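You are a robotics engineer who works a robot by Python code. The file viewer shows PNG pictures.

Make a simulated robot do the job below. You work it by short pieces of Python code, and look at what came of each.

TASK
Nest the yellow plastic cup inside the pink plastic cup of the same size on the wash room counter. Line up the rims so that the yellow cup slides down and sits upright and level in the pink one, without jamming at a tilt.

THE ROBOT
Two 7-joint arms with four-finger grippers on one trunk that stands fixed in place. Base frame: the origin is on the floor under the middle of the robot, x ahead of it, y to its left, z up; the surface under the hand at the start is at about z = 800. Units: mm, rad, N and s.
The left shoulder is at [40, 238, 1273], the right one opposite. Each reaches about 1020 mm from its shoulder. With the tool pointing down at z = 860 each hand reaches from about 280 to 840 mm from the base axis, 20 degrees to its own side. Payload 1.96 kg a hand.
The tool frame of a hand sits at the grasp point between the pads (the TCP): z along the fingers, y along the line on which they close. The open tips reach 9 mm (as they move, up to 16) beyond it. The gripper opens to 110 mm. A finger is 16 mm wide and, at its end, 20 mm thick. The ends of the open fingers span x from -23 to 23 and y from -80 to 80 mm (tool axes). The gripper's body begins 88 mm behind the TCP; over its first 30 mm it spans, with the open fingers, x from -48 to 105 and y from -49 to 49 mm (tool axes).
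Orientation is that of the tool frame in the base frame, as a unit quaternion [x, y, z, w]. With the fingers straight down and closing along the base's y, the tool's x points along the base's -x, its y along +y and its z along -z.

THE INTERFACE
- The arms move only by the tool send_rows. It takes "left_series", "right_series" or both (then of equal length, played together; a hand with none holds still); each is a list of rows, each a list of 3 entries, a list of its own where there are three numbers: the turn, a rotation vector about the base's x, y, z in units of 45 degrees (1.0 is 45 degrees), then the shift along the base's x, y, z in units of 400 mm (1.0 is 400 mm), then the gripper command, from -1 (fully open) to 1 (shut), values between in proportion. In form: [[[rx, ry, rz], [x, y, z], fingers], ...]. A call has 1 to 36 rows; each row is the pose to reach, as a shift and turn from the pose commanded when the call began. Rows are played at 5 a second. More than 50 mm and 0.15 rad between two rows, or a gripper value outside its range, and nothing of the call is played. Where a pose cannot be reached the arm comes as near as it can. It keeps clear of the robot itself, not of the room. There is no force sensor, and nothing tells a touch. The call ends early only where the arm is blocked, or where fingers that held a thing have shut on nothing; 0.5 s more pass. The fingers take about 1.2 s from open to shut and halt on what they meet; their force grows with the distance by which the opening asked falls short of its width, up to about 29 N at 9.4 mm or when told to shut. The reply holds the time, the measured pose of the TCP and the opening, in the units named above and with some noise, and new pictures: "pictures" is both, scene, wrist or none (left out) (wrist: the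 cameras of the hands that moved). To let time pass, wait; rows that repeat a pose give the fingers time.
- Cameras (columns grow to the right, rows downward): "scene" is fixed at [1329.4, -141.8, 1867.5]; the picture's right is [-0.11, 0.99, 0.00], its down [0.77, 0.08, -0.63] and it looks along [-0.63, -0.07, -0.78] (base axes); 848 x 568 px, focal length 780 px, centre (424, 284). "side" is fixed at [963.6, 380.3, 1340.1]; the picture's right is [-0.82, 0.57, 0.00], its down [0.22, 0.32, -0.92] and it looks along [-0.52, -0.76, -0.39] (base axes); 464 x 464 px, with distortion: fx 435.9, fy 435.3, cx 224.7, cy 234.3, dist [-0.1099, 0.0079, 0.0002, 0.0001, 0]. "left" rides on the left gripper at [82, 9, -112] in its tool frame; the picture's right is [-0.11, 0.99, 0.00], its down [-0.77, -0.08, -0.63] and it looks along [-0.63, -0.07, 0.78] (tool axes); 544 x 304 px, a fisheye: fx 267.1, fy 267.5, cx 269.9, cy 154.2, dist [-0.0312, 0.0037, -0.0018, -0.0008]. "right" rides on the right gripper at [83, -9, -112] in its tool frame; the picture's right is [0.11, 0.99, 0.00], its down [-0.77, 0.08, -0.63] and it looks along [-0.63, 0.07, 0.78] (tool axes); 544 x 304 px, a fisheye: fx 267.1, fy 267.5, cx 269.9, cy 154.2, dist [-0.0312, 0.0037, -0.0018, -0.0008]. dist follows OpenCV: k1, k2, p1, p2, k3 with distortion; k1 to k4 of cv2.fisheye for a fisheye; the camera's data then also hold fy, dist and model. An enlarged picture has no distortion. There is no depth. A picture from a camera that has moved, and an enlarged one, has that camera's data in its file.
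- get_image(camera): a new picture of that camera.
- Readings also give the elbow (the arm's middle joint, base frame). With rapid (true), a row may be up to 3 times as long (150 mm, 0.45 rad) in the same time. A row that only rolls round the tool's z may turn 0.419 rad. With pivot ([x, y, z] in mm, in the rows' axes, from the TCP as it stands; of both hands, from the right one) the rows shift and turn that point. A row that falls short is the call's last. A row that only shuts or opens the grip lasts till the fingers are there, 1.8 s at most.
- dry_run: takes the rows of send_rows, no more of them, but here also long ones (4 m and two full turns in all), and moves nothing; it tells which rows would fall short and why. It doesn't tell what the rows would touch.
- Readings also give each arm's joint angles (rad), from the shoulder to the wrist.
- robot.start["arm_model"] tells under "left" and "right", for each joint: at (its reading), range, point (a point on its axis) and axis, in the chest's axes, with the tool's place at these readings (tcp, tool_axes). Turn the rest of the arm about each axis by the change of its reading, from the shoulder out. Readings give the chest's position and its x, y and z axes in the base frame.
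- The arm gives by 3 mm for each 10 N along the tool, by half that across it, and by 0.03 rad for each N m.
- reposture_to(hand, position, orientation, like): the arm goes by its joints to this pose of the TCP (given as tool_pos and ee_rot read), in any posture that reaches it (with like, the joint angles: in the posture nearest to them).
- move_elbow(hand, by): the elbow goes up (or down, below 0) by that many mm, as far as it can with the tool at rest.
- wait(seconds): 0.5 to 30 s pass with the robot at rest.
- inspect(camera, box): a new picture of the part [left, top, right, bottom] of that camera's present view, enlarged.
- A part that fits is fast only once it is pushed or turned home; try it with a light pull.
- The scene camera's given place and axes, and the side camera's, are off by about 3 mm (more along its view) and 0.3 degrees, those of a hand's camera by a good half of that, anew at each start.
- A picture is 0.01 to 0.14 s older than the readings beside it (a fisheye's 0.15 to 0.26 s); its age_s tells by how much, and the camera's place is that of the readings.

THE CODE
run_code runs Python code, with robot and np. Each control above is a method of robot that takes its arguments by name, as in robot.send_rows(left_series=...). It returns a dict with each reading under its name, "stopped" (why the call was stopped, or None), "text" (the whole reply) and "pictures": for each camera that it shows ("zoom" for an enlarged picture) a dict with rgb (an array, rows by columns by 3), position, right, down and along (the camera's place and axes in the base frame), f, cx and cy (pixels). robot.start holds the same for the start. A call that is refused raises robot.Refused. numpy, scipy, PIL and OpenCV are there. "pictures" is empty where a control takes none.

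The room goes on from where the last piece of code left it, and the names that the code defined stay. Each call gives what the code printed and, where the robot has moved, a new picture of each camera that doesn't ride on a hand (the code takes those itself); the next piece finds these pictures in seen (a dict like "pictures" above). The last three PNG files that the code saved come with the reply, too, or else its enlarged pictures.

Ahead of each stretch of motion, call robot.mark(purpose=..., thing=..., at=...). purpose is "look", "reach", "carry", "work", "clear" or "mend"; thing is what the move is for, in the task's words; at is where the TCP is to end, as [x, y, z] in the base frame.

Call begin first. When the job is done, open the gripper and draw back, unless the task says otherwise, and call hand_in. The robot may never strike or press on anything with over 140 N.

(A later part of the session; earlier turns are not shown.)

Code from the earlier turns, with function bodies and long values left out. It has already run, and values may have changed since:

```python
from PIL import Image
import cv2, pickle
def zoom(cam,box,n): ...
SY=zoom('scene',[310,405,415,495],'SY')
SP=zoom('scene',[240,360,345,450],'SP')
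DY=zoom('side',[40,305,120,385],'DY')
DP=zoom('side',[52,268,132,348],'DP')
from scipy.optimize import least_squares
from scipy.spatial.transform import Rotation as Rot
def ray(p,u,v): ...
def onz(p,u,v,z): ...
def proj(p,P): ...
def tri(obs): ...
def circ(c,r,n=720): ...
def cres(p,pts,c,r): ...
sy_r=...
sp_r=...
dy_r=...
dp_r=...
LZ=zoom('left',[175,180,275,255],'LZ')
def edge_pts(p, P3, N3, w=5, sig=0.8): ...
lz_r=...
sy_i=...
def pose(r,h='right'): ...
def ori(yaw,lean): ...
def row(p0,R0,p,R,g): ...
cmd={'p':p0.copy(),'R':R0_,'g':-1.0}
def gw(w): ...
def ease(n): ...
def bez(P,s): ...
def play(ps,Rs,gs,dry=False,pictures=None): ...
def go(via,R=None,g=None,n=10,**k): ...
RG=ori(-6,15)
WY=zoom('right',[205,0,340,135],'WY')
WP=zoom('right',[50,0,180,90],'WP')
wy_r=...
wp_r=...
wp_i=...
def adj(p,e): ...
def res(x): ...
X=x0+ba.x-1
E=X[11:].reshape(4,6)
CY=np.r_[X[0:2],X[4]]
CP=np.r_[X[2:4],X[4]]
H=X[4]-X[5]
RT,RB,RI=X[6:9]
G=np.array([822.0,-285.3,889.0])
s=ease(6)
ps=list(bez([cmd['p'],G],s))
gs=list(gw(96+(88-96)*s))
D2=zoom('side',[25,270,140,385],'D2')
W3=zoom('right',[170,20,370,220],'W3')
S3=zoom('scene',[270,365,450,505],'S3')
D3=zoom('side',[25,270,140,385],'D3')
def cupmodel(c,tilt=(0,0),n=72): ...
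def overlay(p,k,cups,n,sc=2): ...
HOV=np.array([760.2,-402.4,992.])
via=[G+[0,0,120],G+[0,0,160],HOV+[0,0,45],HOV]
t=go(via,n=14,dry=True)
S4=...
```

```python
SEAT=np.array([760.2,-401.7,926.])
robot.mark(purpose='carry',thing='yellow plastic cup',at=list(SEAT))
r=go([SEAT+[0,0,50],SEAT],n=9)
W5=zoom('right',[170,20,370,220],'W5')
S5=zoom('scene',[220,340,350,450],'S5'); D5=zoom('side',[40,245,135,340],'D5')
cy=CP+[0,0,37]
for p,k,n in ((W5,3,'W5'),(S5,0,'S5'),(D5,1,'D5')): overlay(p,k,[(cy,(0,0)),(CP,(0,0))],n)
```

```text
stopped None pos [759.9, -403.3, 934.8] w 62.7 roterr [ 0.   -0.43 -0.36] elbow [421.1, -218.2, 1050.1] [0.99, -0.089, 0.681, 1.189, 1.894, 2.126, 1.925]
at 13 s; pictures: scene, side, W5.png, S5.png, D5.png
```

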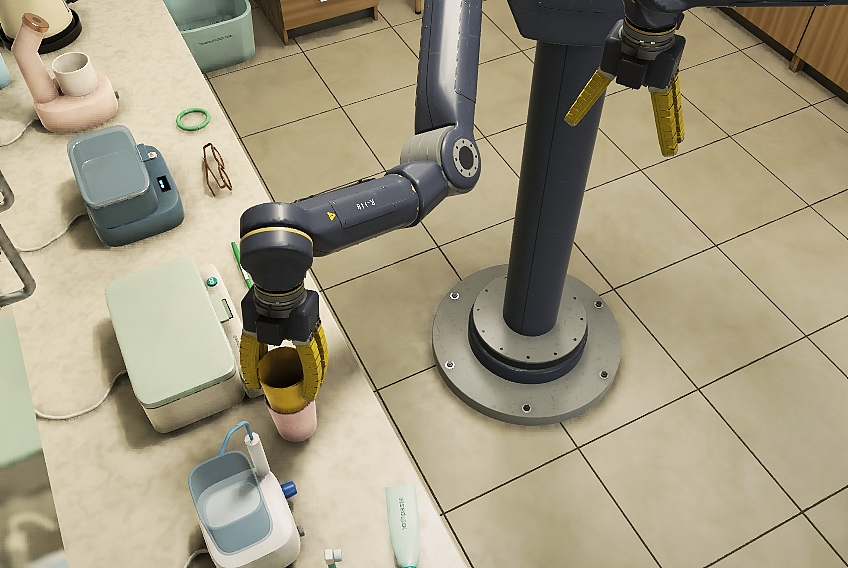

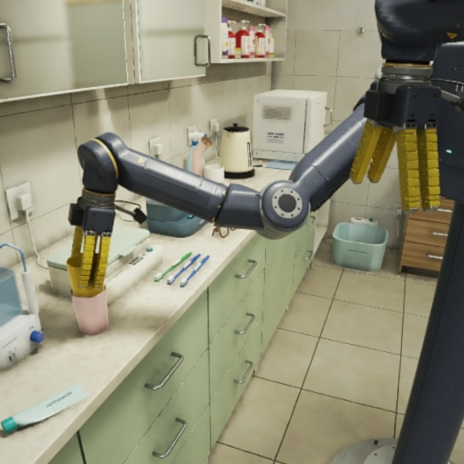

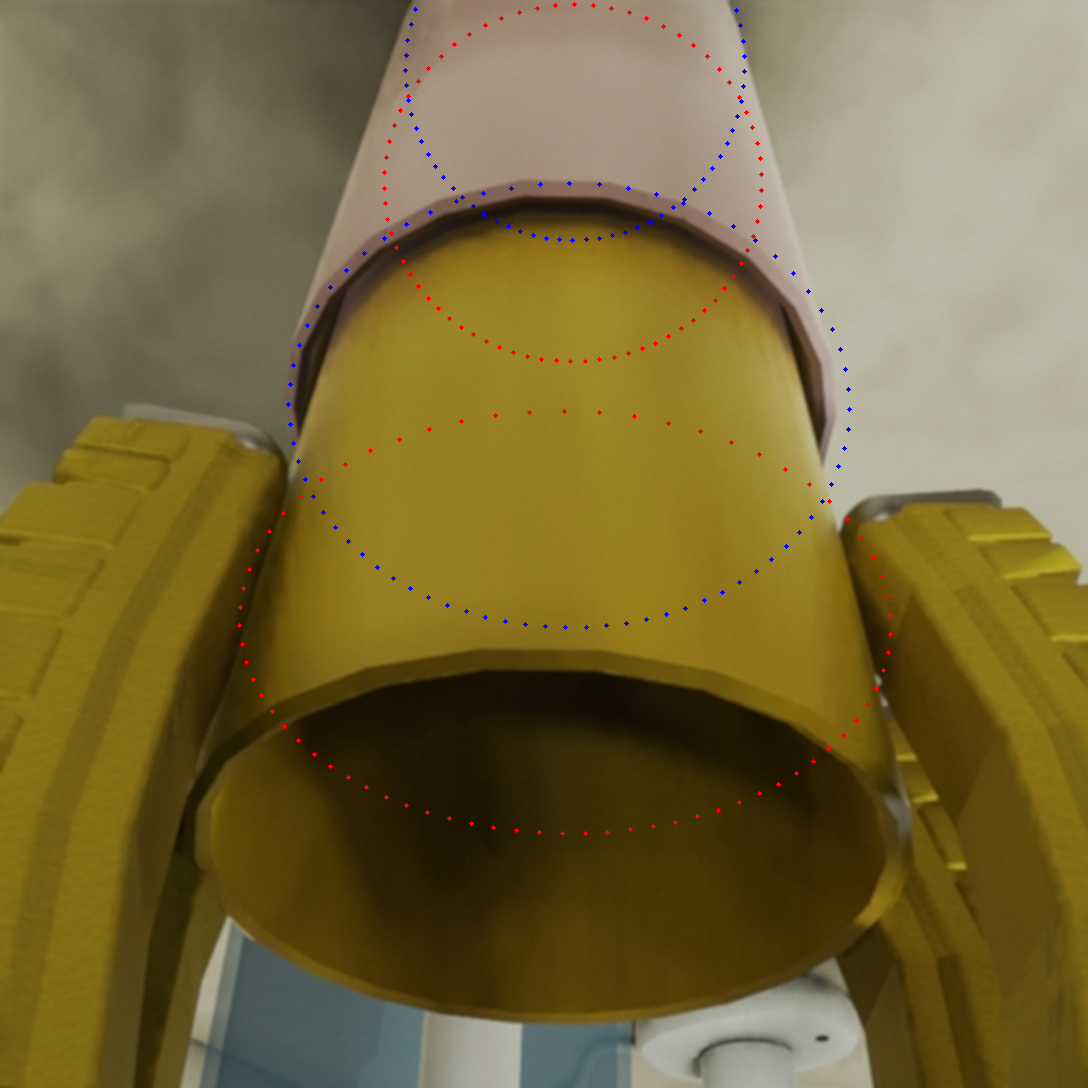

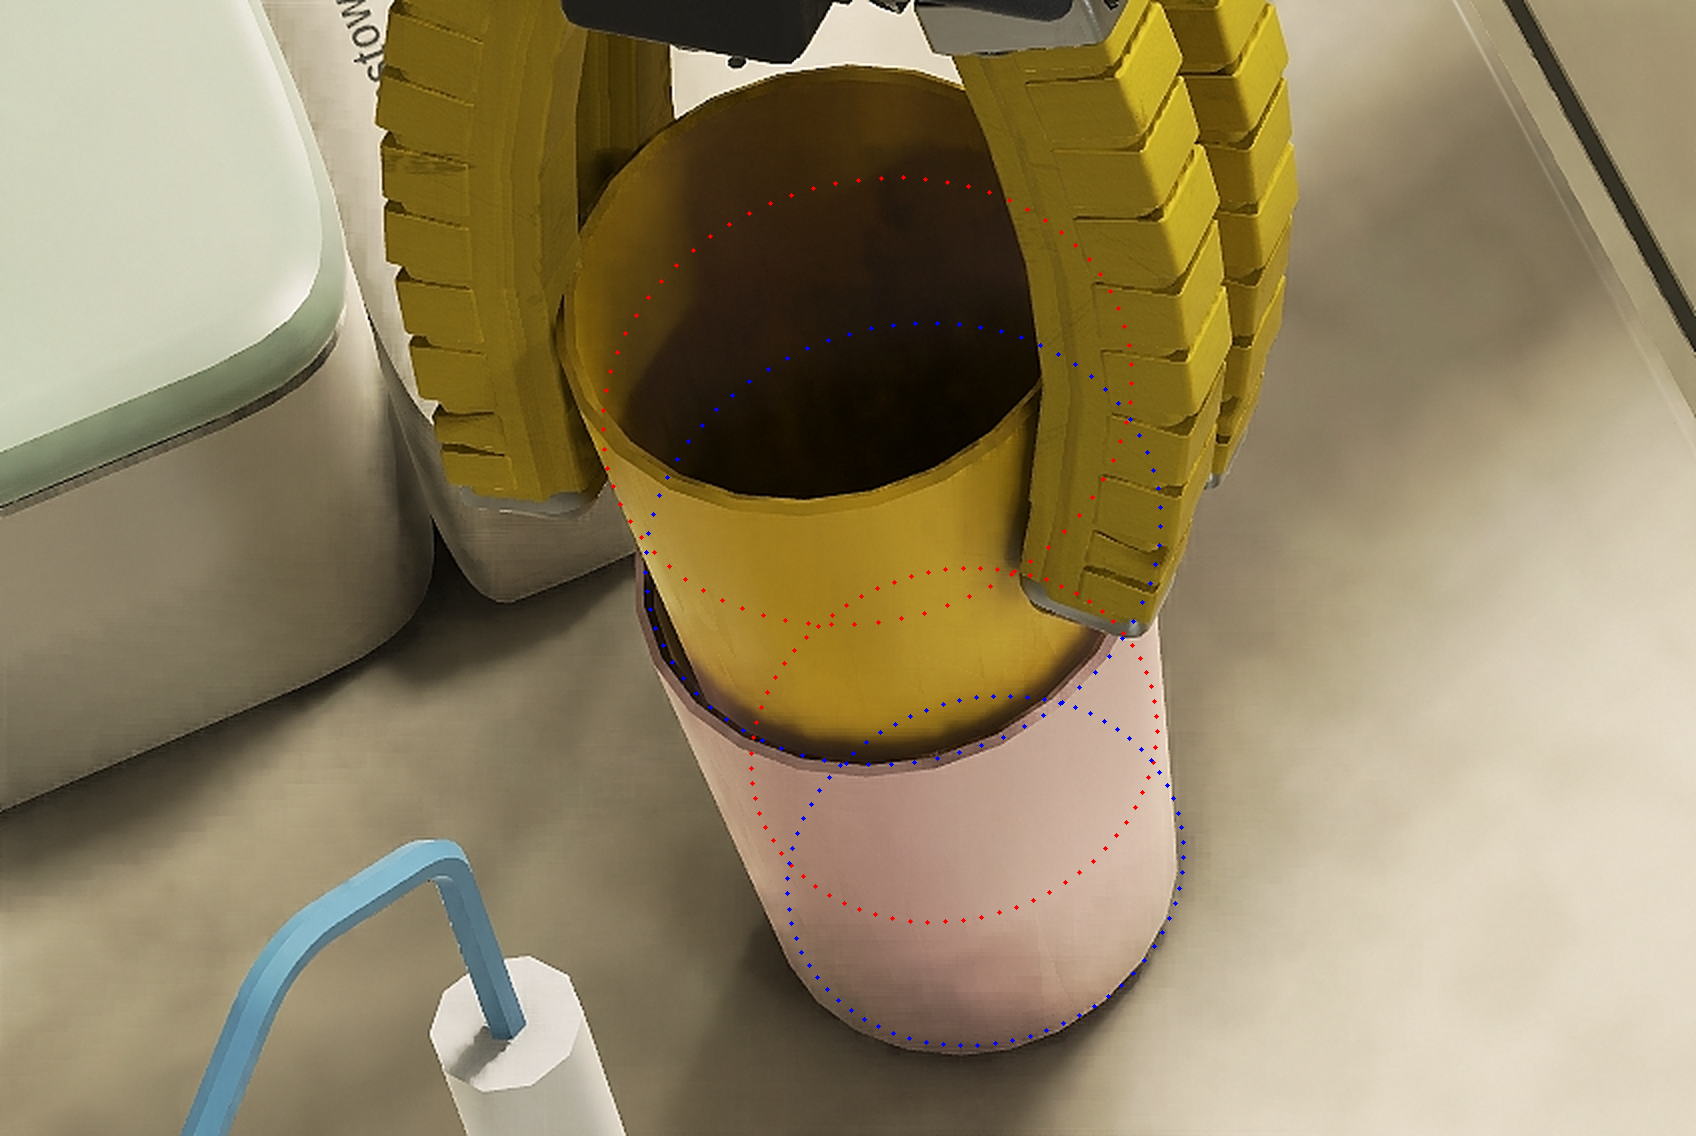

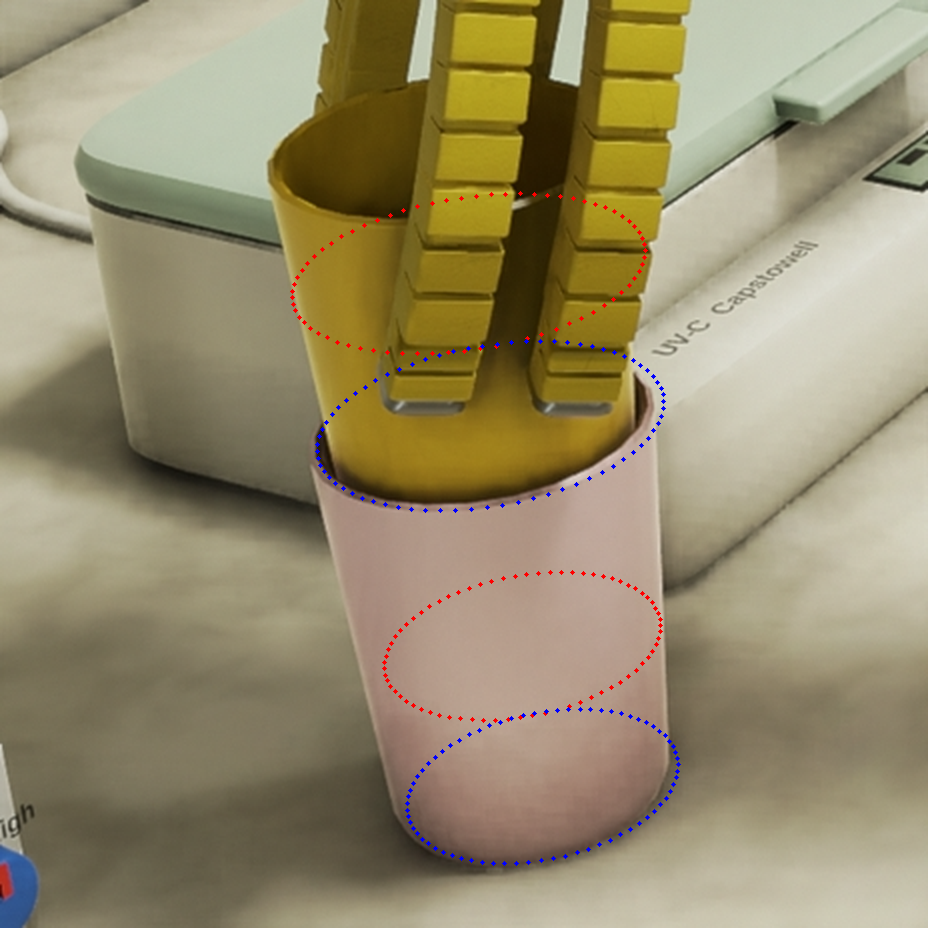

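```python
def ellfit(p,k,pts,z):
    q=adj(p,E[k]); P=np.array([onz(q,u,v,z) for u,v in pts])[:,:2]
    def f(x):
        d=P-x[:2]; t=np.arctan2(d[:,1],d[:,0]); return np.linalg.norm(d,axis=1)-(x[2]+x[3]*np.cos(2*t)+x[4]*np.sin(2*t))
    s=least_squares(f,np.r_[P.mean(0),35,0,0]); x=s.x; d=P-x[:2]
    t=np.degrees(np.arctan2(d[:,1],d[:,0])); o=np.argsort(t)
    print('c',x[:2].round(1),'r',x[2].round(2),'amp',np.hypot(x[3],x[4]).round(2),'major',(np.degrees(np.arctan2(x[4],x[3]))/2).round(1),'rms',np.sqrt((s.fun**2).mean()).round(2))
    print('    ',[(int(round(a)),round(float(b),1)) for a,b in zip(t[o],np.linalg.norm(d,axis=1)[o])])
    return x
for nm,p,k,pts in (('SY',SY,0,sy_r),('DY',DY,1,dy_r),('LZ',LZ,2,lz_r),('WY',WY,3,wy_r),('SYi',SY,0,sy_i),('SP',SP,0,sp_r),('DP',DP,1,dp_r),('WP',WP,3,wp_r),('WPi',WP,3,wp_i)):
    print(nm,end=' '); ellfit(p,k,pts,CY[2])
```

```text
SY c [ 821.6 -285.5] r 36.01 amp 0.41 major -21.9 rms 0.49
     [(-176, 35.5), (-161, 36.1), (-145, 36.2), (-129, 35.9), (-112, 35.7), (-95, 35.6), (-78, 35.8), (-61, 36.1), (-25, 36.2), (-11, 36.4), (4, 36.2), (18, 36.3), (33, 36.1), (49, 35.8), (83, 35.1), (100, 35.4), (117, 36.2), (143, 37.9), (168, 35.5)]
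DY c [ 821.9 -285.7] r 35.84 amp 0.17 major 64.6 rms 0.18
     [(-174, 35.9), (-151, 35.9), (-133, 35.8), (-116, 35.8), (-100, 36.2), (-83, 36.2), (-65, 35.7), (-47, 35.7), (-28, 35.6), (-11, 35.5), (24, 36.1), (42, 36.2), (59, 35.9), (75, 35.9), (92, 35.7), (111, 36.1), (130, 35.6), (164, 35.8)]
LZ c [ 821.8 -285.6] r 35.92 amp 0.69 major 7.2 rms 0.29
     [(-159, 37.2), (-132, 35.7), (-104, 35.0), (-77, 35.6), (-49, 35.6), (-20, 36.4), (7, 36.4), (35, 36.3), (65, 35.8), (97, 35.2), (124, 35.7), (150, 35.7), (176, 36.4)]
WY c [ 822.  -285.7] r 35.86 amp 0.2 major -35.4 rms 0.2
     [(-177, 35.9), (-165, 36.0), (-152, 36.1), (-138, 35.6), (-123, 35.3), (-104, 35.6), (-86, 35.7), (-69, 36.2), (-52, 36.1), (-33, 36.3), (-15, 35.9), (3, 35.6), (22, 35.6), (41, 35.7), (60, 36.0), (78, 35.9), (95, 35.8), (112, 35.7), (127, 35.8), (143, 36.2), (157, 36.0), (170, 36.0)]
SYi c [ 821.5 -285.4] r 33.6 amp 0.33 major -22.0 rms 0.51
     [(-176, 33.2), (-161, 33.5), (-145, 33.7), (-128, 33.7), (-112, 33.3), (-95, 33.3), (-78, 33.5), (-61, 33.6), (-26, 33.7), (-11, 33.8), (4, 33.7), (18, 33.9), (33, 33.8), (50, 33.5), (83, 32.7), (100, 33.0), (116, 33.7), (144, 35.5), (168, 33.1)]
SP c [ 760.2 -400.7] r 35.82 amp 0.36 major -26.8 rms 0.3
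     [(-179, 35.7), (-164, 36.0), (-148, 35.6), (-132, 35.4), (-115, 35.2), (-97, 35.6), (-79, 36.1), (-61, 36.2), (-26, 35.5), (2, 36.0), (18, 36.1), (35, 35.9), (70, 35.3), (104, 35.4), (121, 36.0), (151, 36.7)]
DP c [ 760.4 -400.9] r 35.75 amp 0.41 major 42.7 rms 0.33
     [(-174, 36.0), (-148, 36.1), (-129, 35.4), (-112, 36.1), (-96, 36.1), (-78, 36.2), (-58, 35.1), (-38, 35.0), (-17, 35.4), (26, 36.6), (52, 36.1), (69, 36.0), (91, 35.5), (110, 35.4), (132, 35.4), (161, 35.8)]
WP c [ 760.2 -400.7] r 35.81 amp 0.12 major 72.3 rms 0.1
     [(-165, 35.7), (-151, 35.8), (-135, 35.8), (-120, 36.0), (-110, 36.0), (-95, 36.0), (-81, 35.7), (-66, 35.7), (-50, 36.0), (-34, 35.8), (-18, 35.5), (-1, 35.5), (15, 35.8), (31, 35.9), (58, 36.0), (74, 35.9), (90, 35.9), (105, 35.8), (120, 35.8), (135, 35.7), (150, 35.8), (165, 35.6), (179, 35.8)]
WPi c [ 760.2 -400.6] r 33.03 amp 0.4 major 23.3 rms 0.1
     [(-180, 33.3), (-164, 33.3), (-150, 33.4), (-135, 33.4), (-2, 33.3), (14, 33.4), (29, 33.3), (57, 33.3), (73, 32.9), (89, 32.8), (105, 32.4), (121, 32.7), (136, 32.8), (151, 33.1), (166, 33.2)]
at 13 s; pictures: none, as the robot has not moved
```

```python
def gam(p,g=0.45): return (255*(p['rgb']/255.)**g).astype(np.uint8)
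Image.fromarray(np.hstack([gam(SY)[:,200:650],gam(SP)[:,200:650]])).resize((1800,1136),Image.LANCZOS).save('a.png')
for z in (803,805,810,815,820,830):
    print(z,np.linalg.norm(onz(adj(WY,E[3]),413/1.5,372/1.5,z)[:2]-CY[:2]).round(1),np.linalg.norm(onz(adj(SY,E[0]),440,301,z)[:2]-CY[:2]).round(1))
D6=zoom('side',[52,250,130,338],'D6'); S6=zoom('scene',[235,345,335,445],'S6'); W6=zoom('right',[200,35,345,150],'W6')
L6=zoom('left',[160,190,230,270],'L6')
Image.fromarray(np.hstack([gam(W6,.7),gam(L6,.9)])).resize((1632,816),Image.LANCZOS).save('b.png')
Image.fromarray(np.hstack([np.array(Image.fromarray(D6['rgb']).resize((568,568),Image.LANCZOS)),S6['rgb'][:,150:718]])).resize((1704,852),Image.LANCZOS).save('c.png')
Image.open('a.png').save('a2.png')
```

```text
803 26.1 25.5
805 24.8 24.5
810 21.7 21.9
815 18.6 19.3
820 15.5 16.7
830 9.3 11.6
at 13 s; pictures: b.png, c.png, a2.png
```

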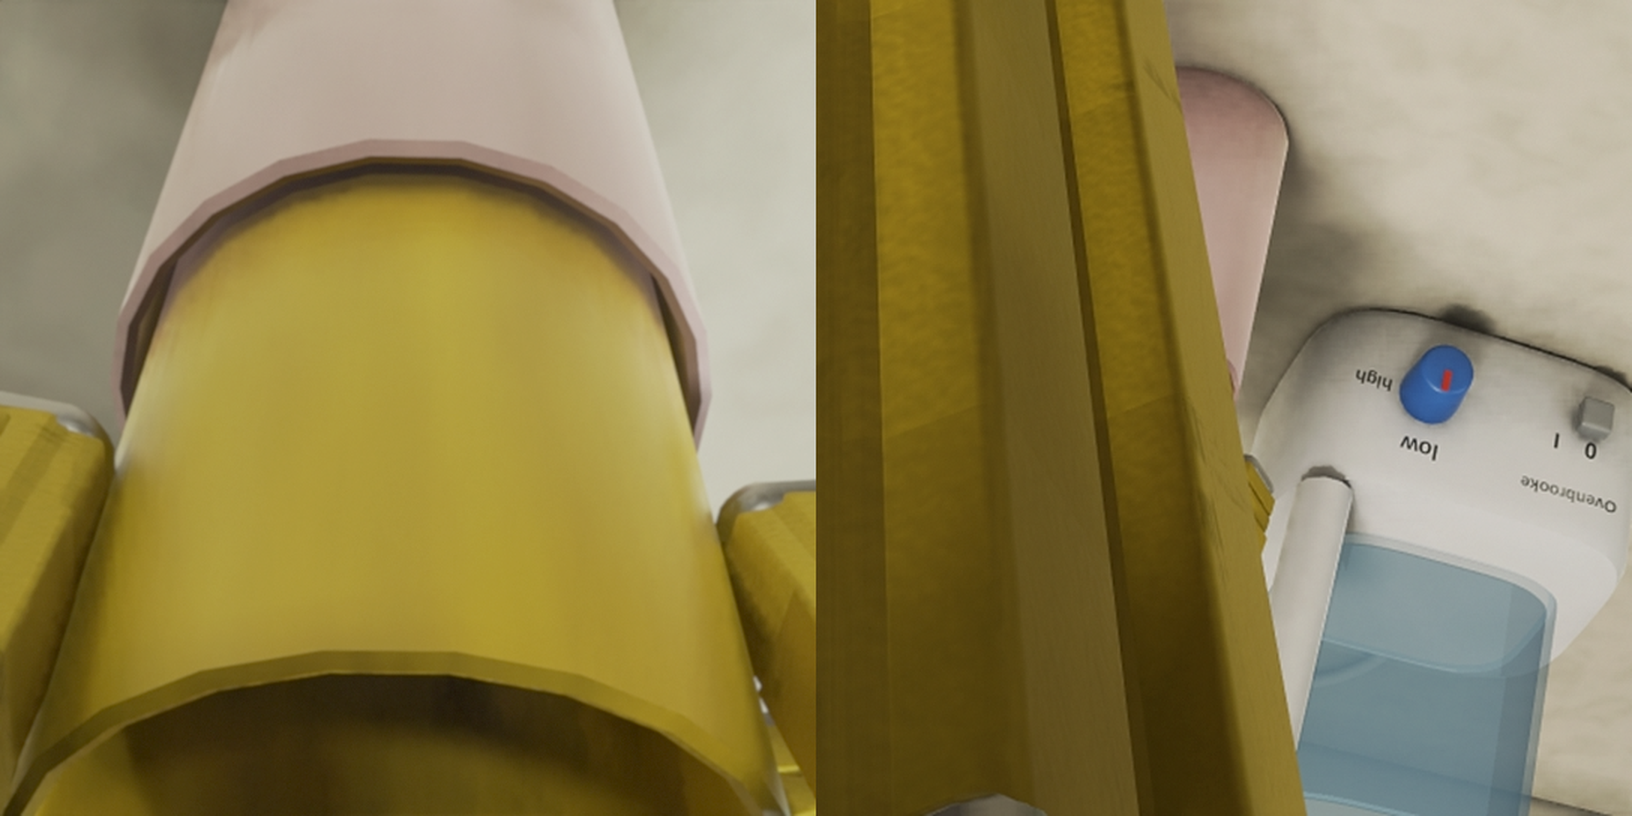

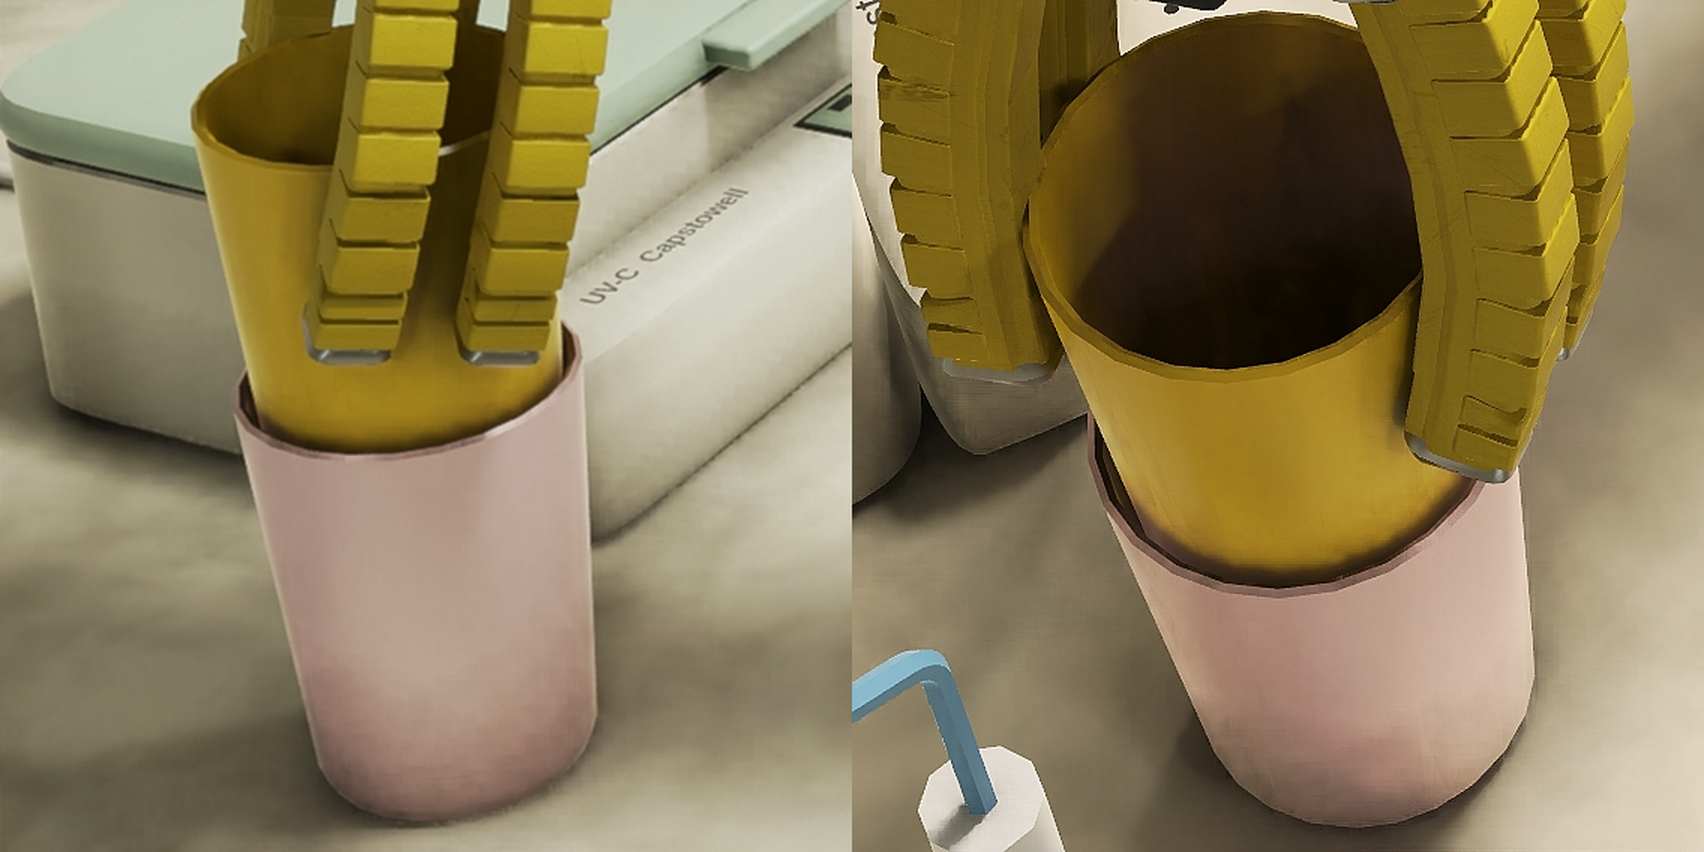

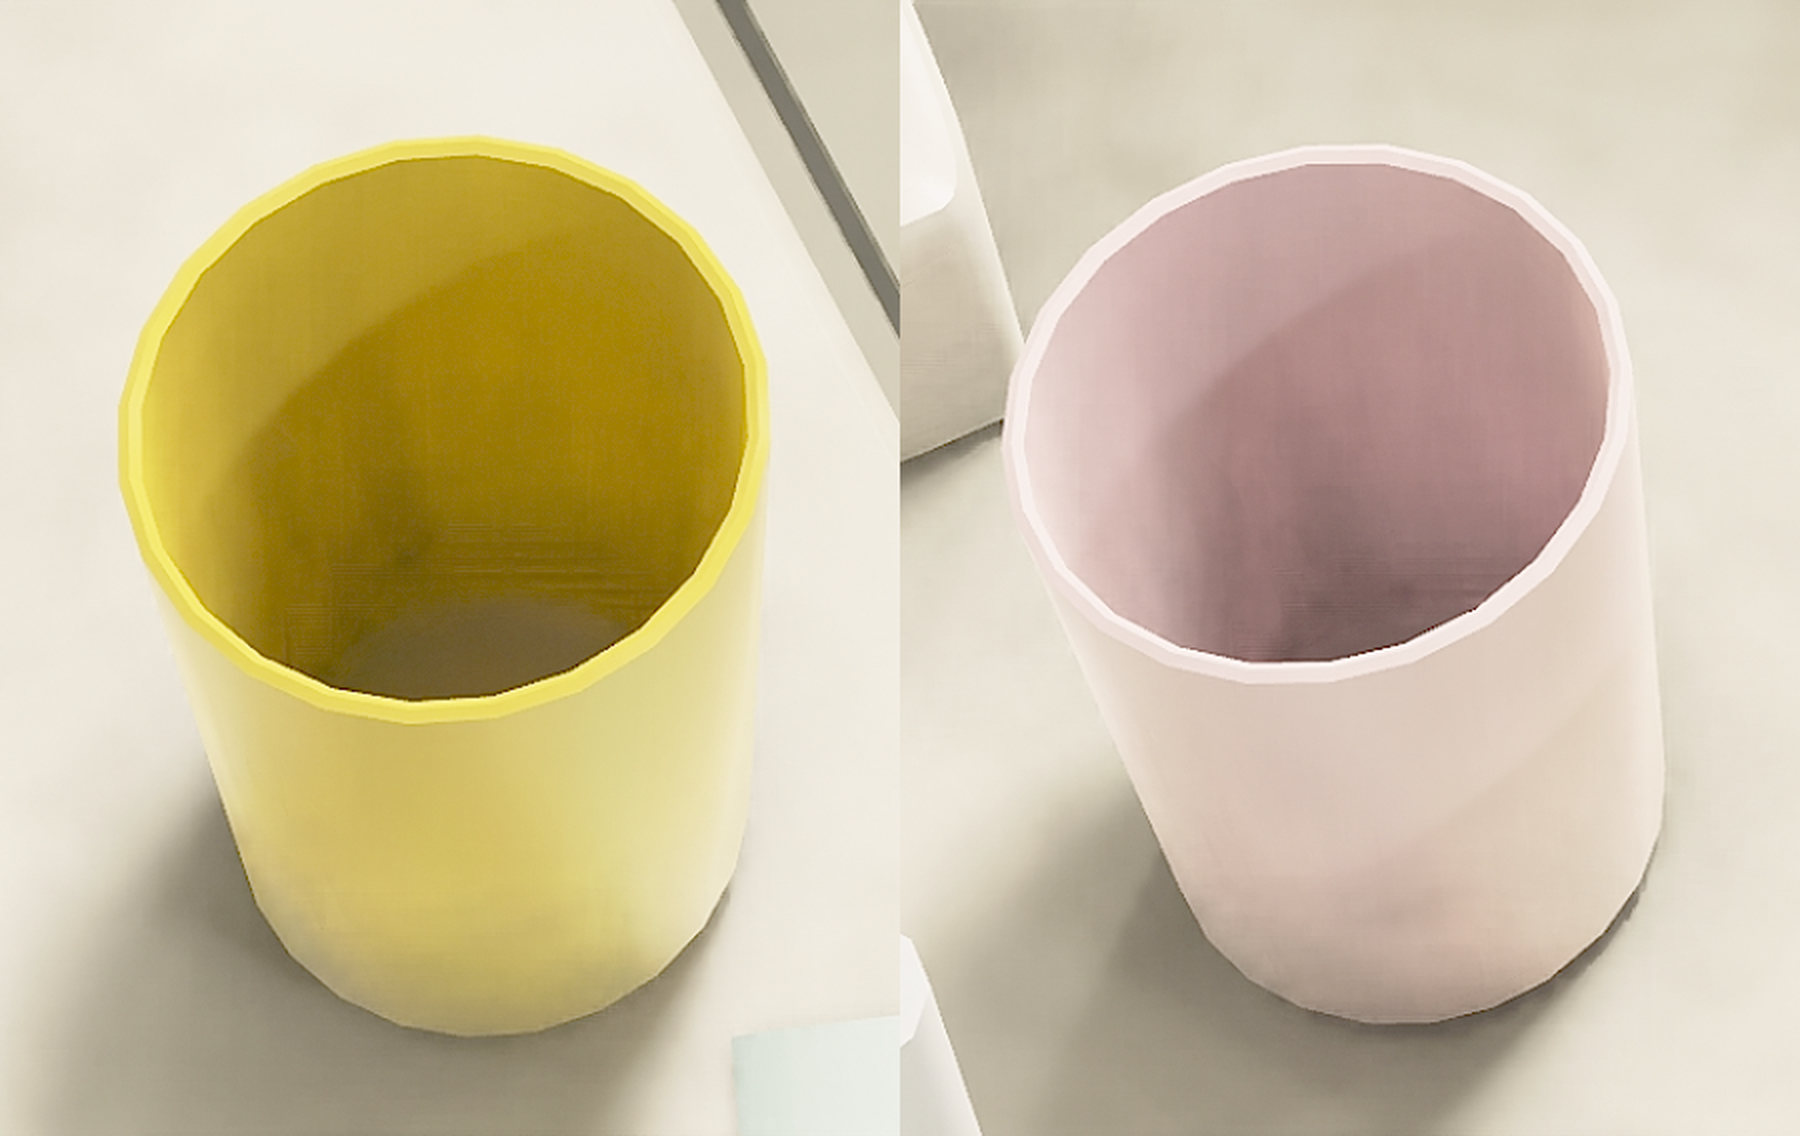

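```python
def tres(p,pts,c,tilt,dz,rr):
    Rr=Rot.from_rotvec(np.radians([tilt[0],tilt[1],0])); uv=proj(p,c+Rr.apply(circ([0,0,dz],rr))); out=[]
    for q in pts:
        i=np.argmin(((uv-q)**2).sum(1)); t=uv[(i+1)%len(uv)]-uv[i-1]; t/=np.linalg.norm(t)
        d=q-uv[i]; out.append((t[0]*d[1]-t[1]*d[0])*np.linalg.norm(c-p['position'])/p['f'])
    return out
def sres(p,pts,c,tilt):
    ax=Rot.from_rotvec(np.radians([tilt[0],tilt[1],0])).apply([0,0,1]); out=[]
    for u,v in pts:
        d=ray(p,u,v); t0=(c-p['position'])@d; P=p['position']+np.arange(t0-60,t0+140,.25)[:,None]*d-c
        h=P@ax; out.append((np.linalg.norm(P-h[:,None]*ax,axis=1)-(RT-0.15+h*(RT-RB)/H)).min())
    return out
def cupfit(obs,c0):
    def f(d):
        x=d-1; c=c0+x[:3]; o=[]
        for p,k,kind,pts in obs:
            q=adj(p,E[k]); pts=np.array(pts,float)
            o+= sres(q,pts,c,x[3:]) if kind=='s' else tres(q,pts,c,x[3:],*((0,RT) if kind=='r' else (-H,RB)))
        return o
    s=least_squares(f,np.ones(5),diff_step=1e-3); x=s.x-1
    print('centre',(c0+x[:3]).round(1),'tilt',x[3:].round(2),'rms',np.sqrt((s.fun**2).mean()).round(2)); return c0+x[:3],x[3:]
h=lambda a:np.array(a,float)/2
y5=cupfit([(S5,0,'r',h([(858,64),(790,72),(720,92),(610,180),(572,245),(557,312),(565,375),(597,432),(648,477),(716,505),(790,516),(870,506),(945,480),(1005,440)])),
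 (D5,1,'r',h([(420,79),(360,91),(305,118),(268,162),(275,186),(320,214),(390,221),(525,208)])),
 (S5,0,'s',h([(610,485),(650,585),(690,678)])),(D5,1,'s',h([(290,270),(310,360),(333,460),(633,380),(634,420)]))],CP+[0,0,64])
p5=cupfit([(S5,0,'r',h([(637,600),(648,660),(682,714),(734,753),(798,772),(868,777),(940,768),(1008,744),(1070,704)])),
 (D5,1,'r',h([(310,460),(316,435),(345,497),(440,511),(520,501),(600,468),(645,430),(653,400),(640,375)])),
 (S5,0,'b',h([(790,960),(818,1003),(860,1034),(912,1051),(968,1055),(1027,1045),(1082,1019),(1128,980),(1162,932),(1177,878)])),
 (D5,1,'b',h([(395,812),(410,840),(445,858),(495,864),(555,856),(610,833),(650,800),(667,765)]))],CP)
print(y5[0]-p5[0])
```

```text
centre [ 761.  -402.3  960.7] tilt [-0.56 -0.62] rms 0.42
centre [ 762.3 -402.   894.4] tilt [0.09 0.09] rms 0.46
[-1.24563904 -0.25206564 66.2953042 ]
at 13 s; pictures: none, as the robot has not moved
```

```python
def vang(p,k,pts,z,rr):
    q=adj(p,E[k]); P=np.array([onz(q,u,v,z) for u,v in pts])[:,:2]
    s=least_squares(lambda c:np.r_[np.linalg.norm(P-c[:2],axis=1)-c[2],0.3*(c[2]-rr)],[761,-402,rr]); d=P-s.x[:2]
    a=np.degrees(np.arctan2(d[:,1],d[:,0]))%360; print(s.x.round(1),a.round(1),(a%15).round(1))
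vang(W6,3,np.array([(116,322),(148,256),(205,198),(283,156),(372,139),(465,141),(553,164),(627,208),(683,265),(707,330),(712,395)])/1.5,894.4,RT)
vang(W5,3,h([(196,815),(224,756),(282,707),(367,668),(478,649),(600,650),(714,671),(812,712),(880,765),(912,825),(905,880),(870,930)]),960.7,RT)
robot.mark(purpose='mend',thing='yellow plastic cup',at=[761.0,-402.0,943])
r=go([np.array([761.0,-402.0,943.])],n=4)
W7=zoom('right',[170,20,370,220],'W7')
S7=zoom('scene',[220,340,350,450],'S7'); D7=zoom('side',[40,245,135,340],'D7')
for p,k,n in ((W7,3,'W7'),(S7,0,'S7'),(D7,1,'D7')): overlay(p,k,[(p5[0]+[0,0,75],(0,0)),(p5[0],(0,0))],n)
```

```text
[ 759.2 -401.8   35.4] [247.6 231.9 216.3 200.9 186.2 171.3 156.5 141.5 126.4 111.7  96.7] [7.6 6.9 6.3 5.9 6.2 6.3 6.5 6.5 6.4 6.7 6.7]
[ 756.8 -401.4   34. ] [252.9 235.  219.2 204.  189.  173.7 158.6 142.3 125.4 107.5  90.5  72.8] [12.9 10.   9.2  9.   9.   8.7  8.6  7.3  5.4  2.5  0.5 12.8]
stopped None pos [760.6, -402.4, 943.5] w 62.3 roterr [ 0.32 -0.09  0.03] elbow [426.5, -217.9, 1057.4] [1.0, -0.089, 0.677, 1.194, 1.868, 2.159, 1.897]
at 15 s; pictures: scene, side, W7.png, S7.png, D7.png
```

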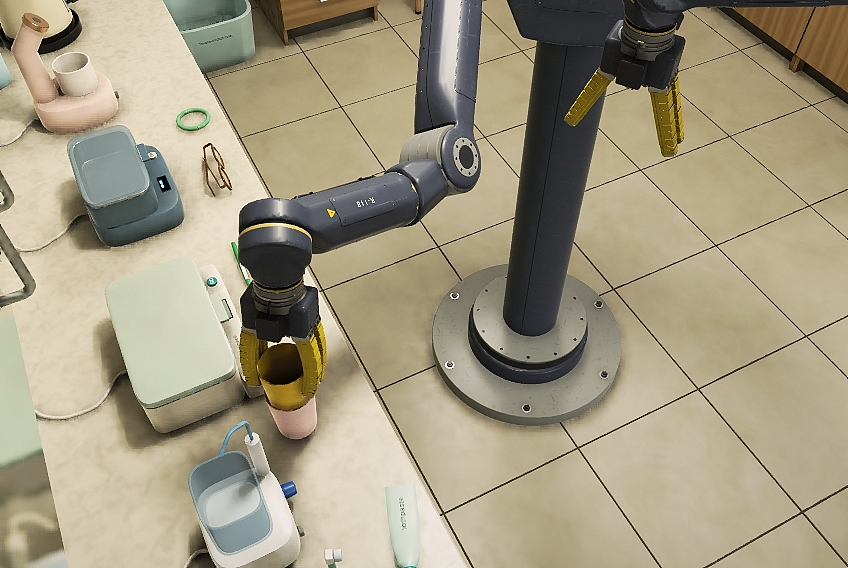

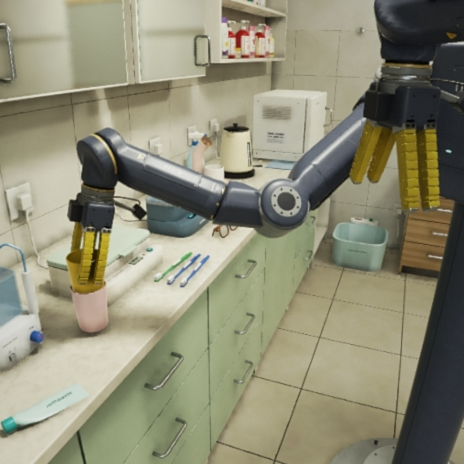

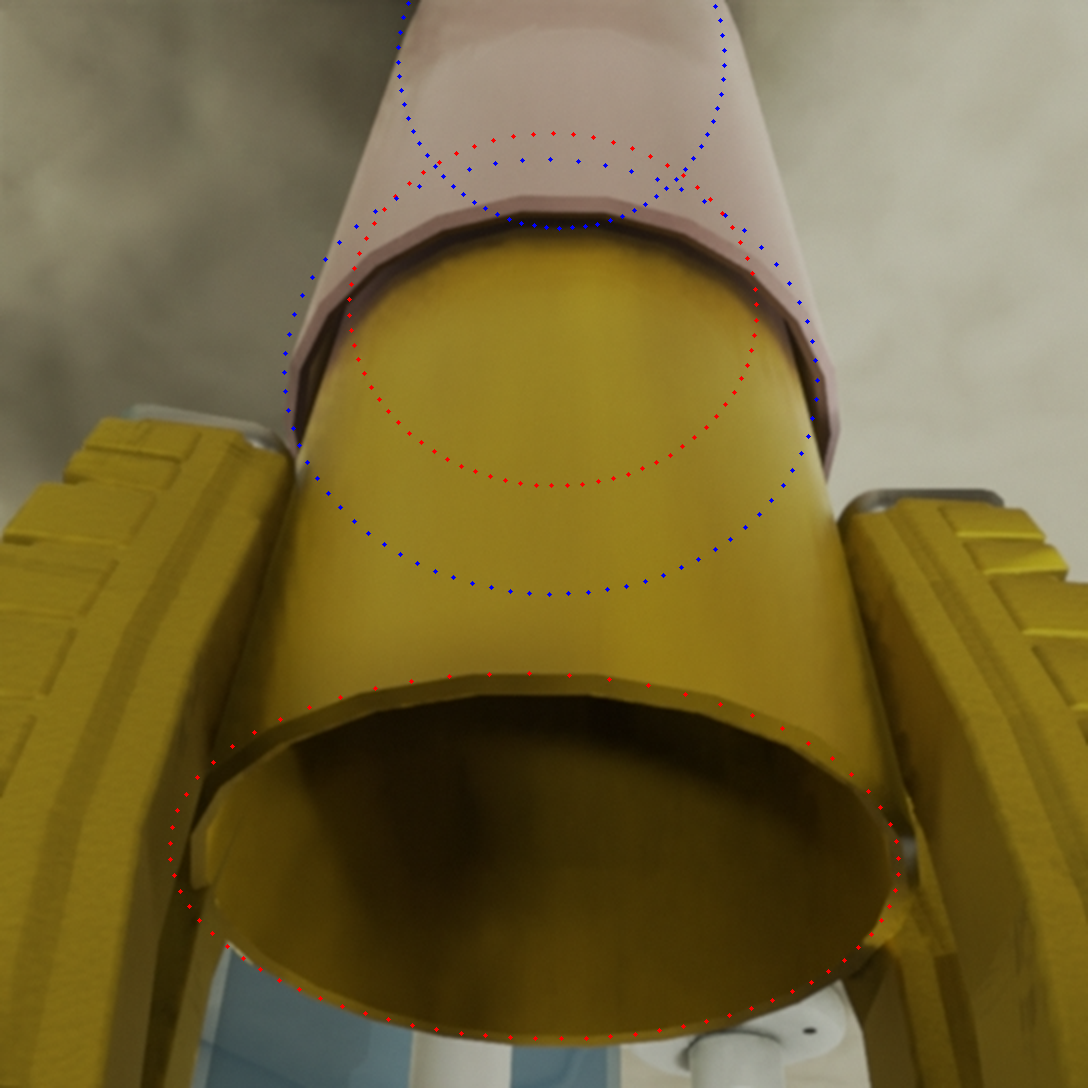

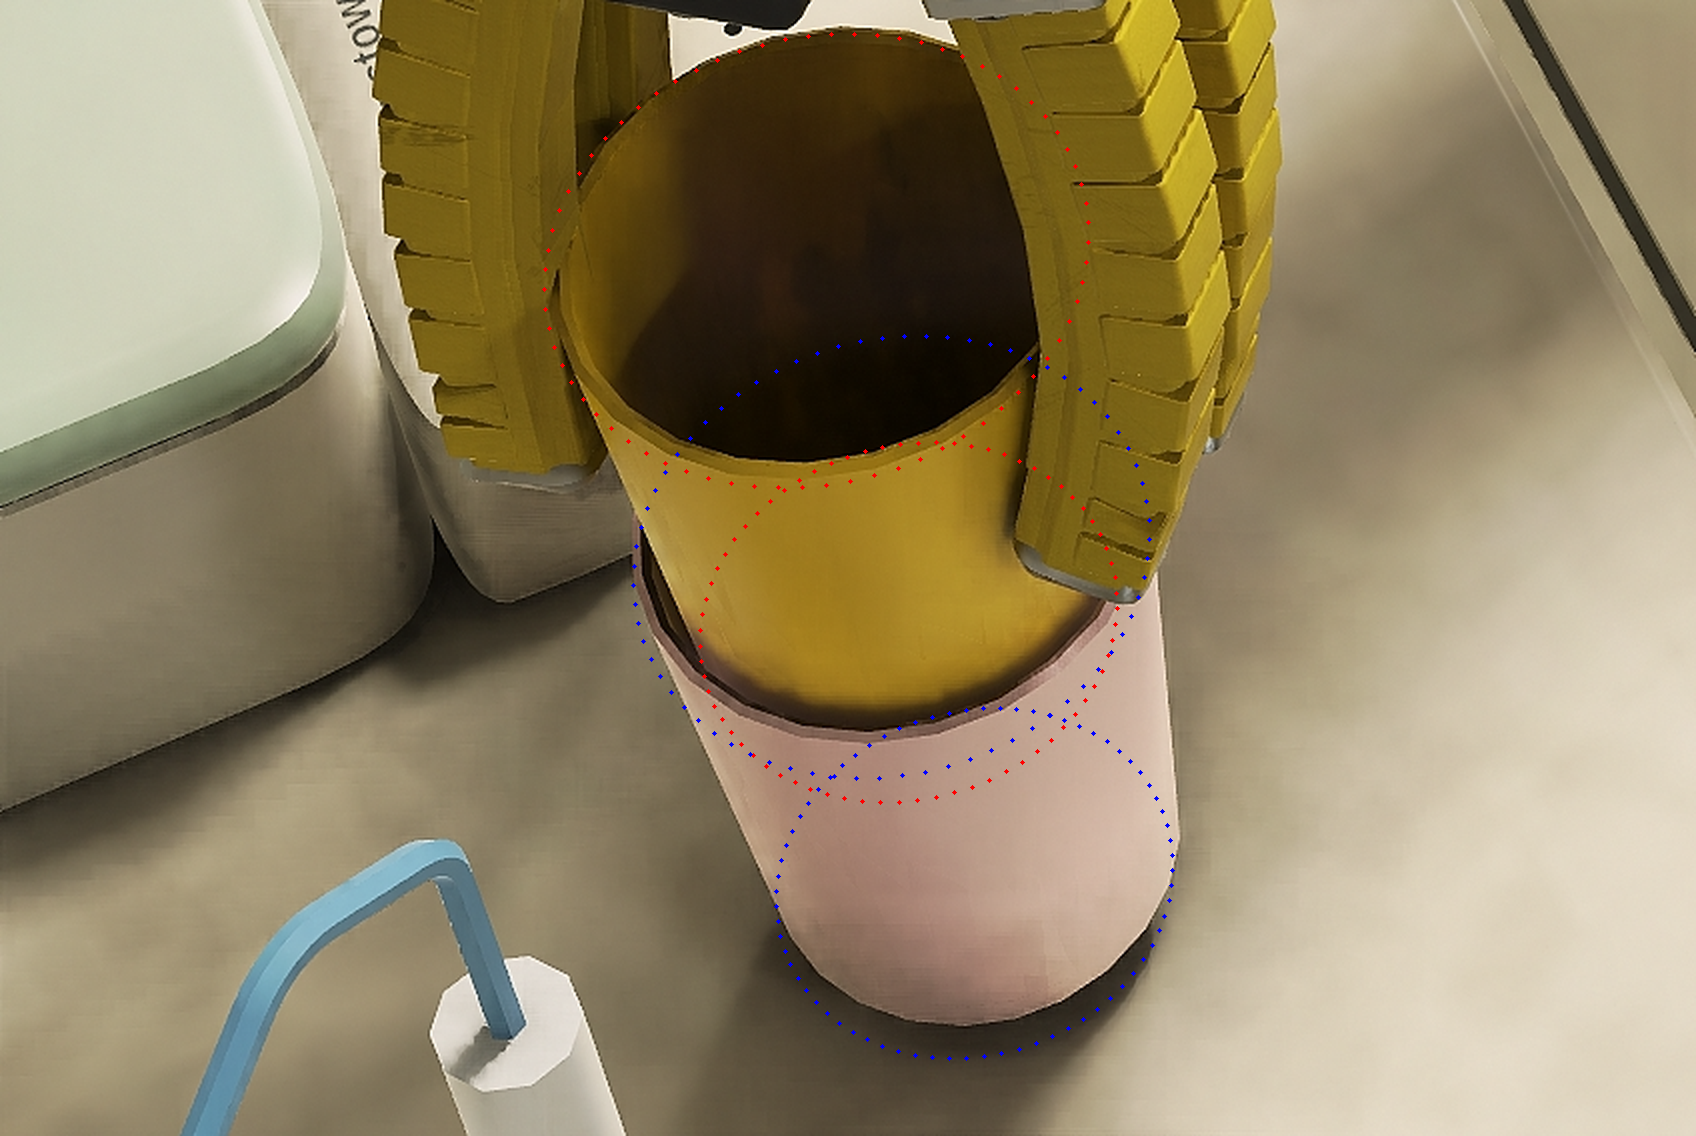

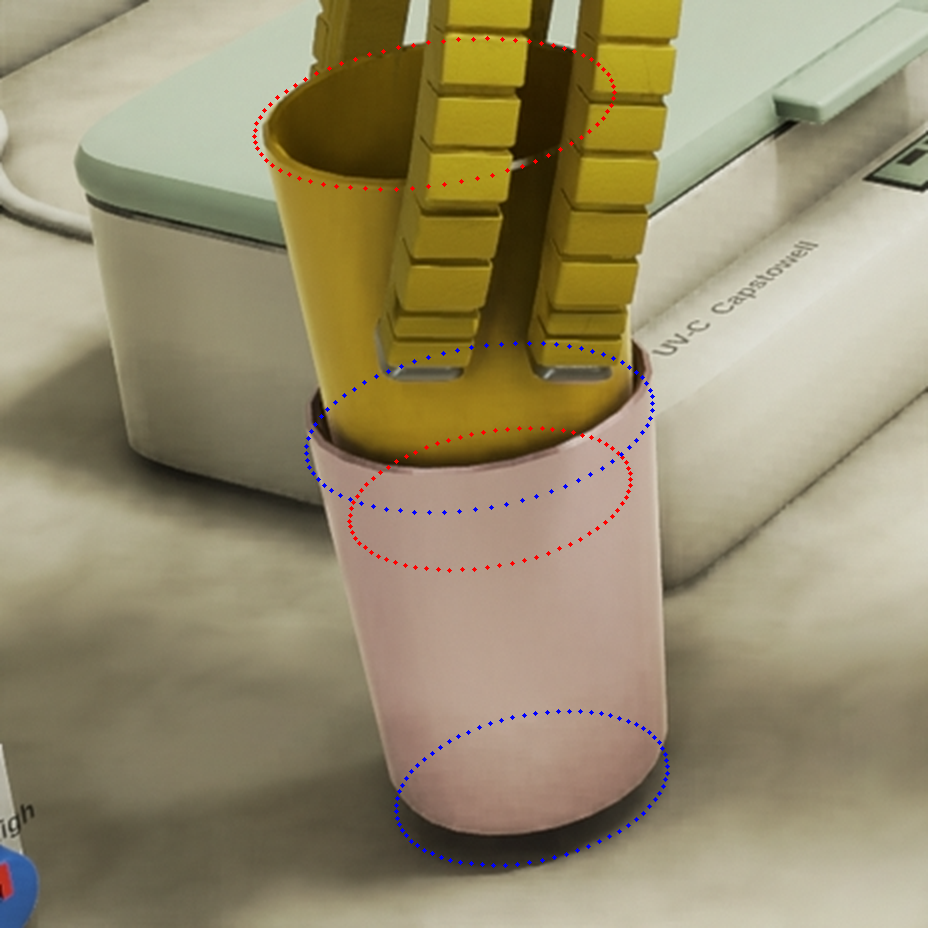

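```python
def unwrap(p,k,c,r0=31,r1=38.5):
    q=adj(p,E[k]); a=np.radians(np.arange(0,360,0.2)); rr=np.linspace(r1,r0,150)
    P=np.stack([c[0]+rr[:,None]*np.cos(a),c[1]+rr[:,None]*np.sin(a),np.full((len(rr),len(a)),c[2])],-1)
    uv=proj(q,P.reshape(-1,3)).reshape(len(rr),len(a),2).astype(np.float32)
    im=cv2.remap(gam(p,.7),uv[...,0],uv[...,1],cv2.INTER_CUBIC)
    for d in range(0,360,15):
        cv2.line(im,(d*5,0),(d*5,22),(0,0,255),1); cv2.line(im,(d*5,130),(d*5,150),(0,0,255),1); cv2.putText(im,str(d),(d*5+2,12),0,0.4,(0,0,255),1)
    return im
Image.fromarray(np.vstack([unwrap(SP,0,CP),unwrap(WP,3,CP),unwrap(S4,0,CP),unwrap(S5,0,p5[0]),unwrap(W6,3,[759.5,-401.8,894.4]),unwrap(SY,0,CY),unwrap(WY,3,CY),unwrap(S5,0,y5[0])])).save('u.png')
```

```text
at 15 s; pictures: u.png
```

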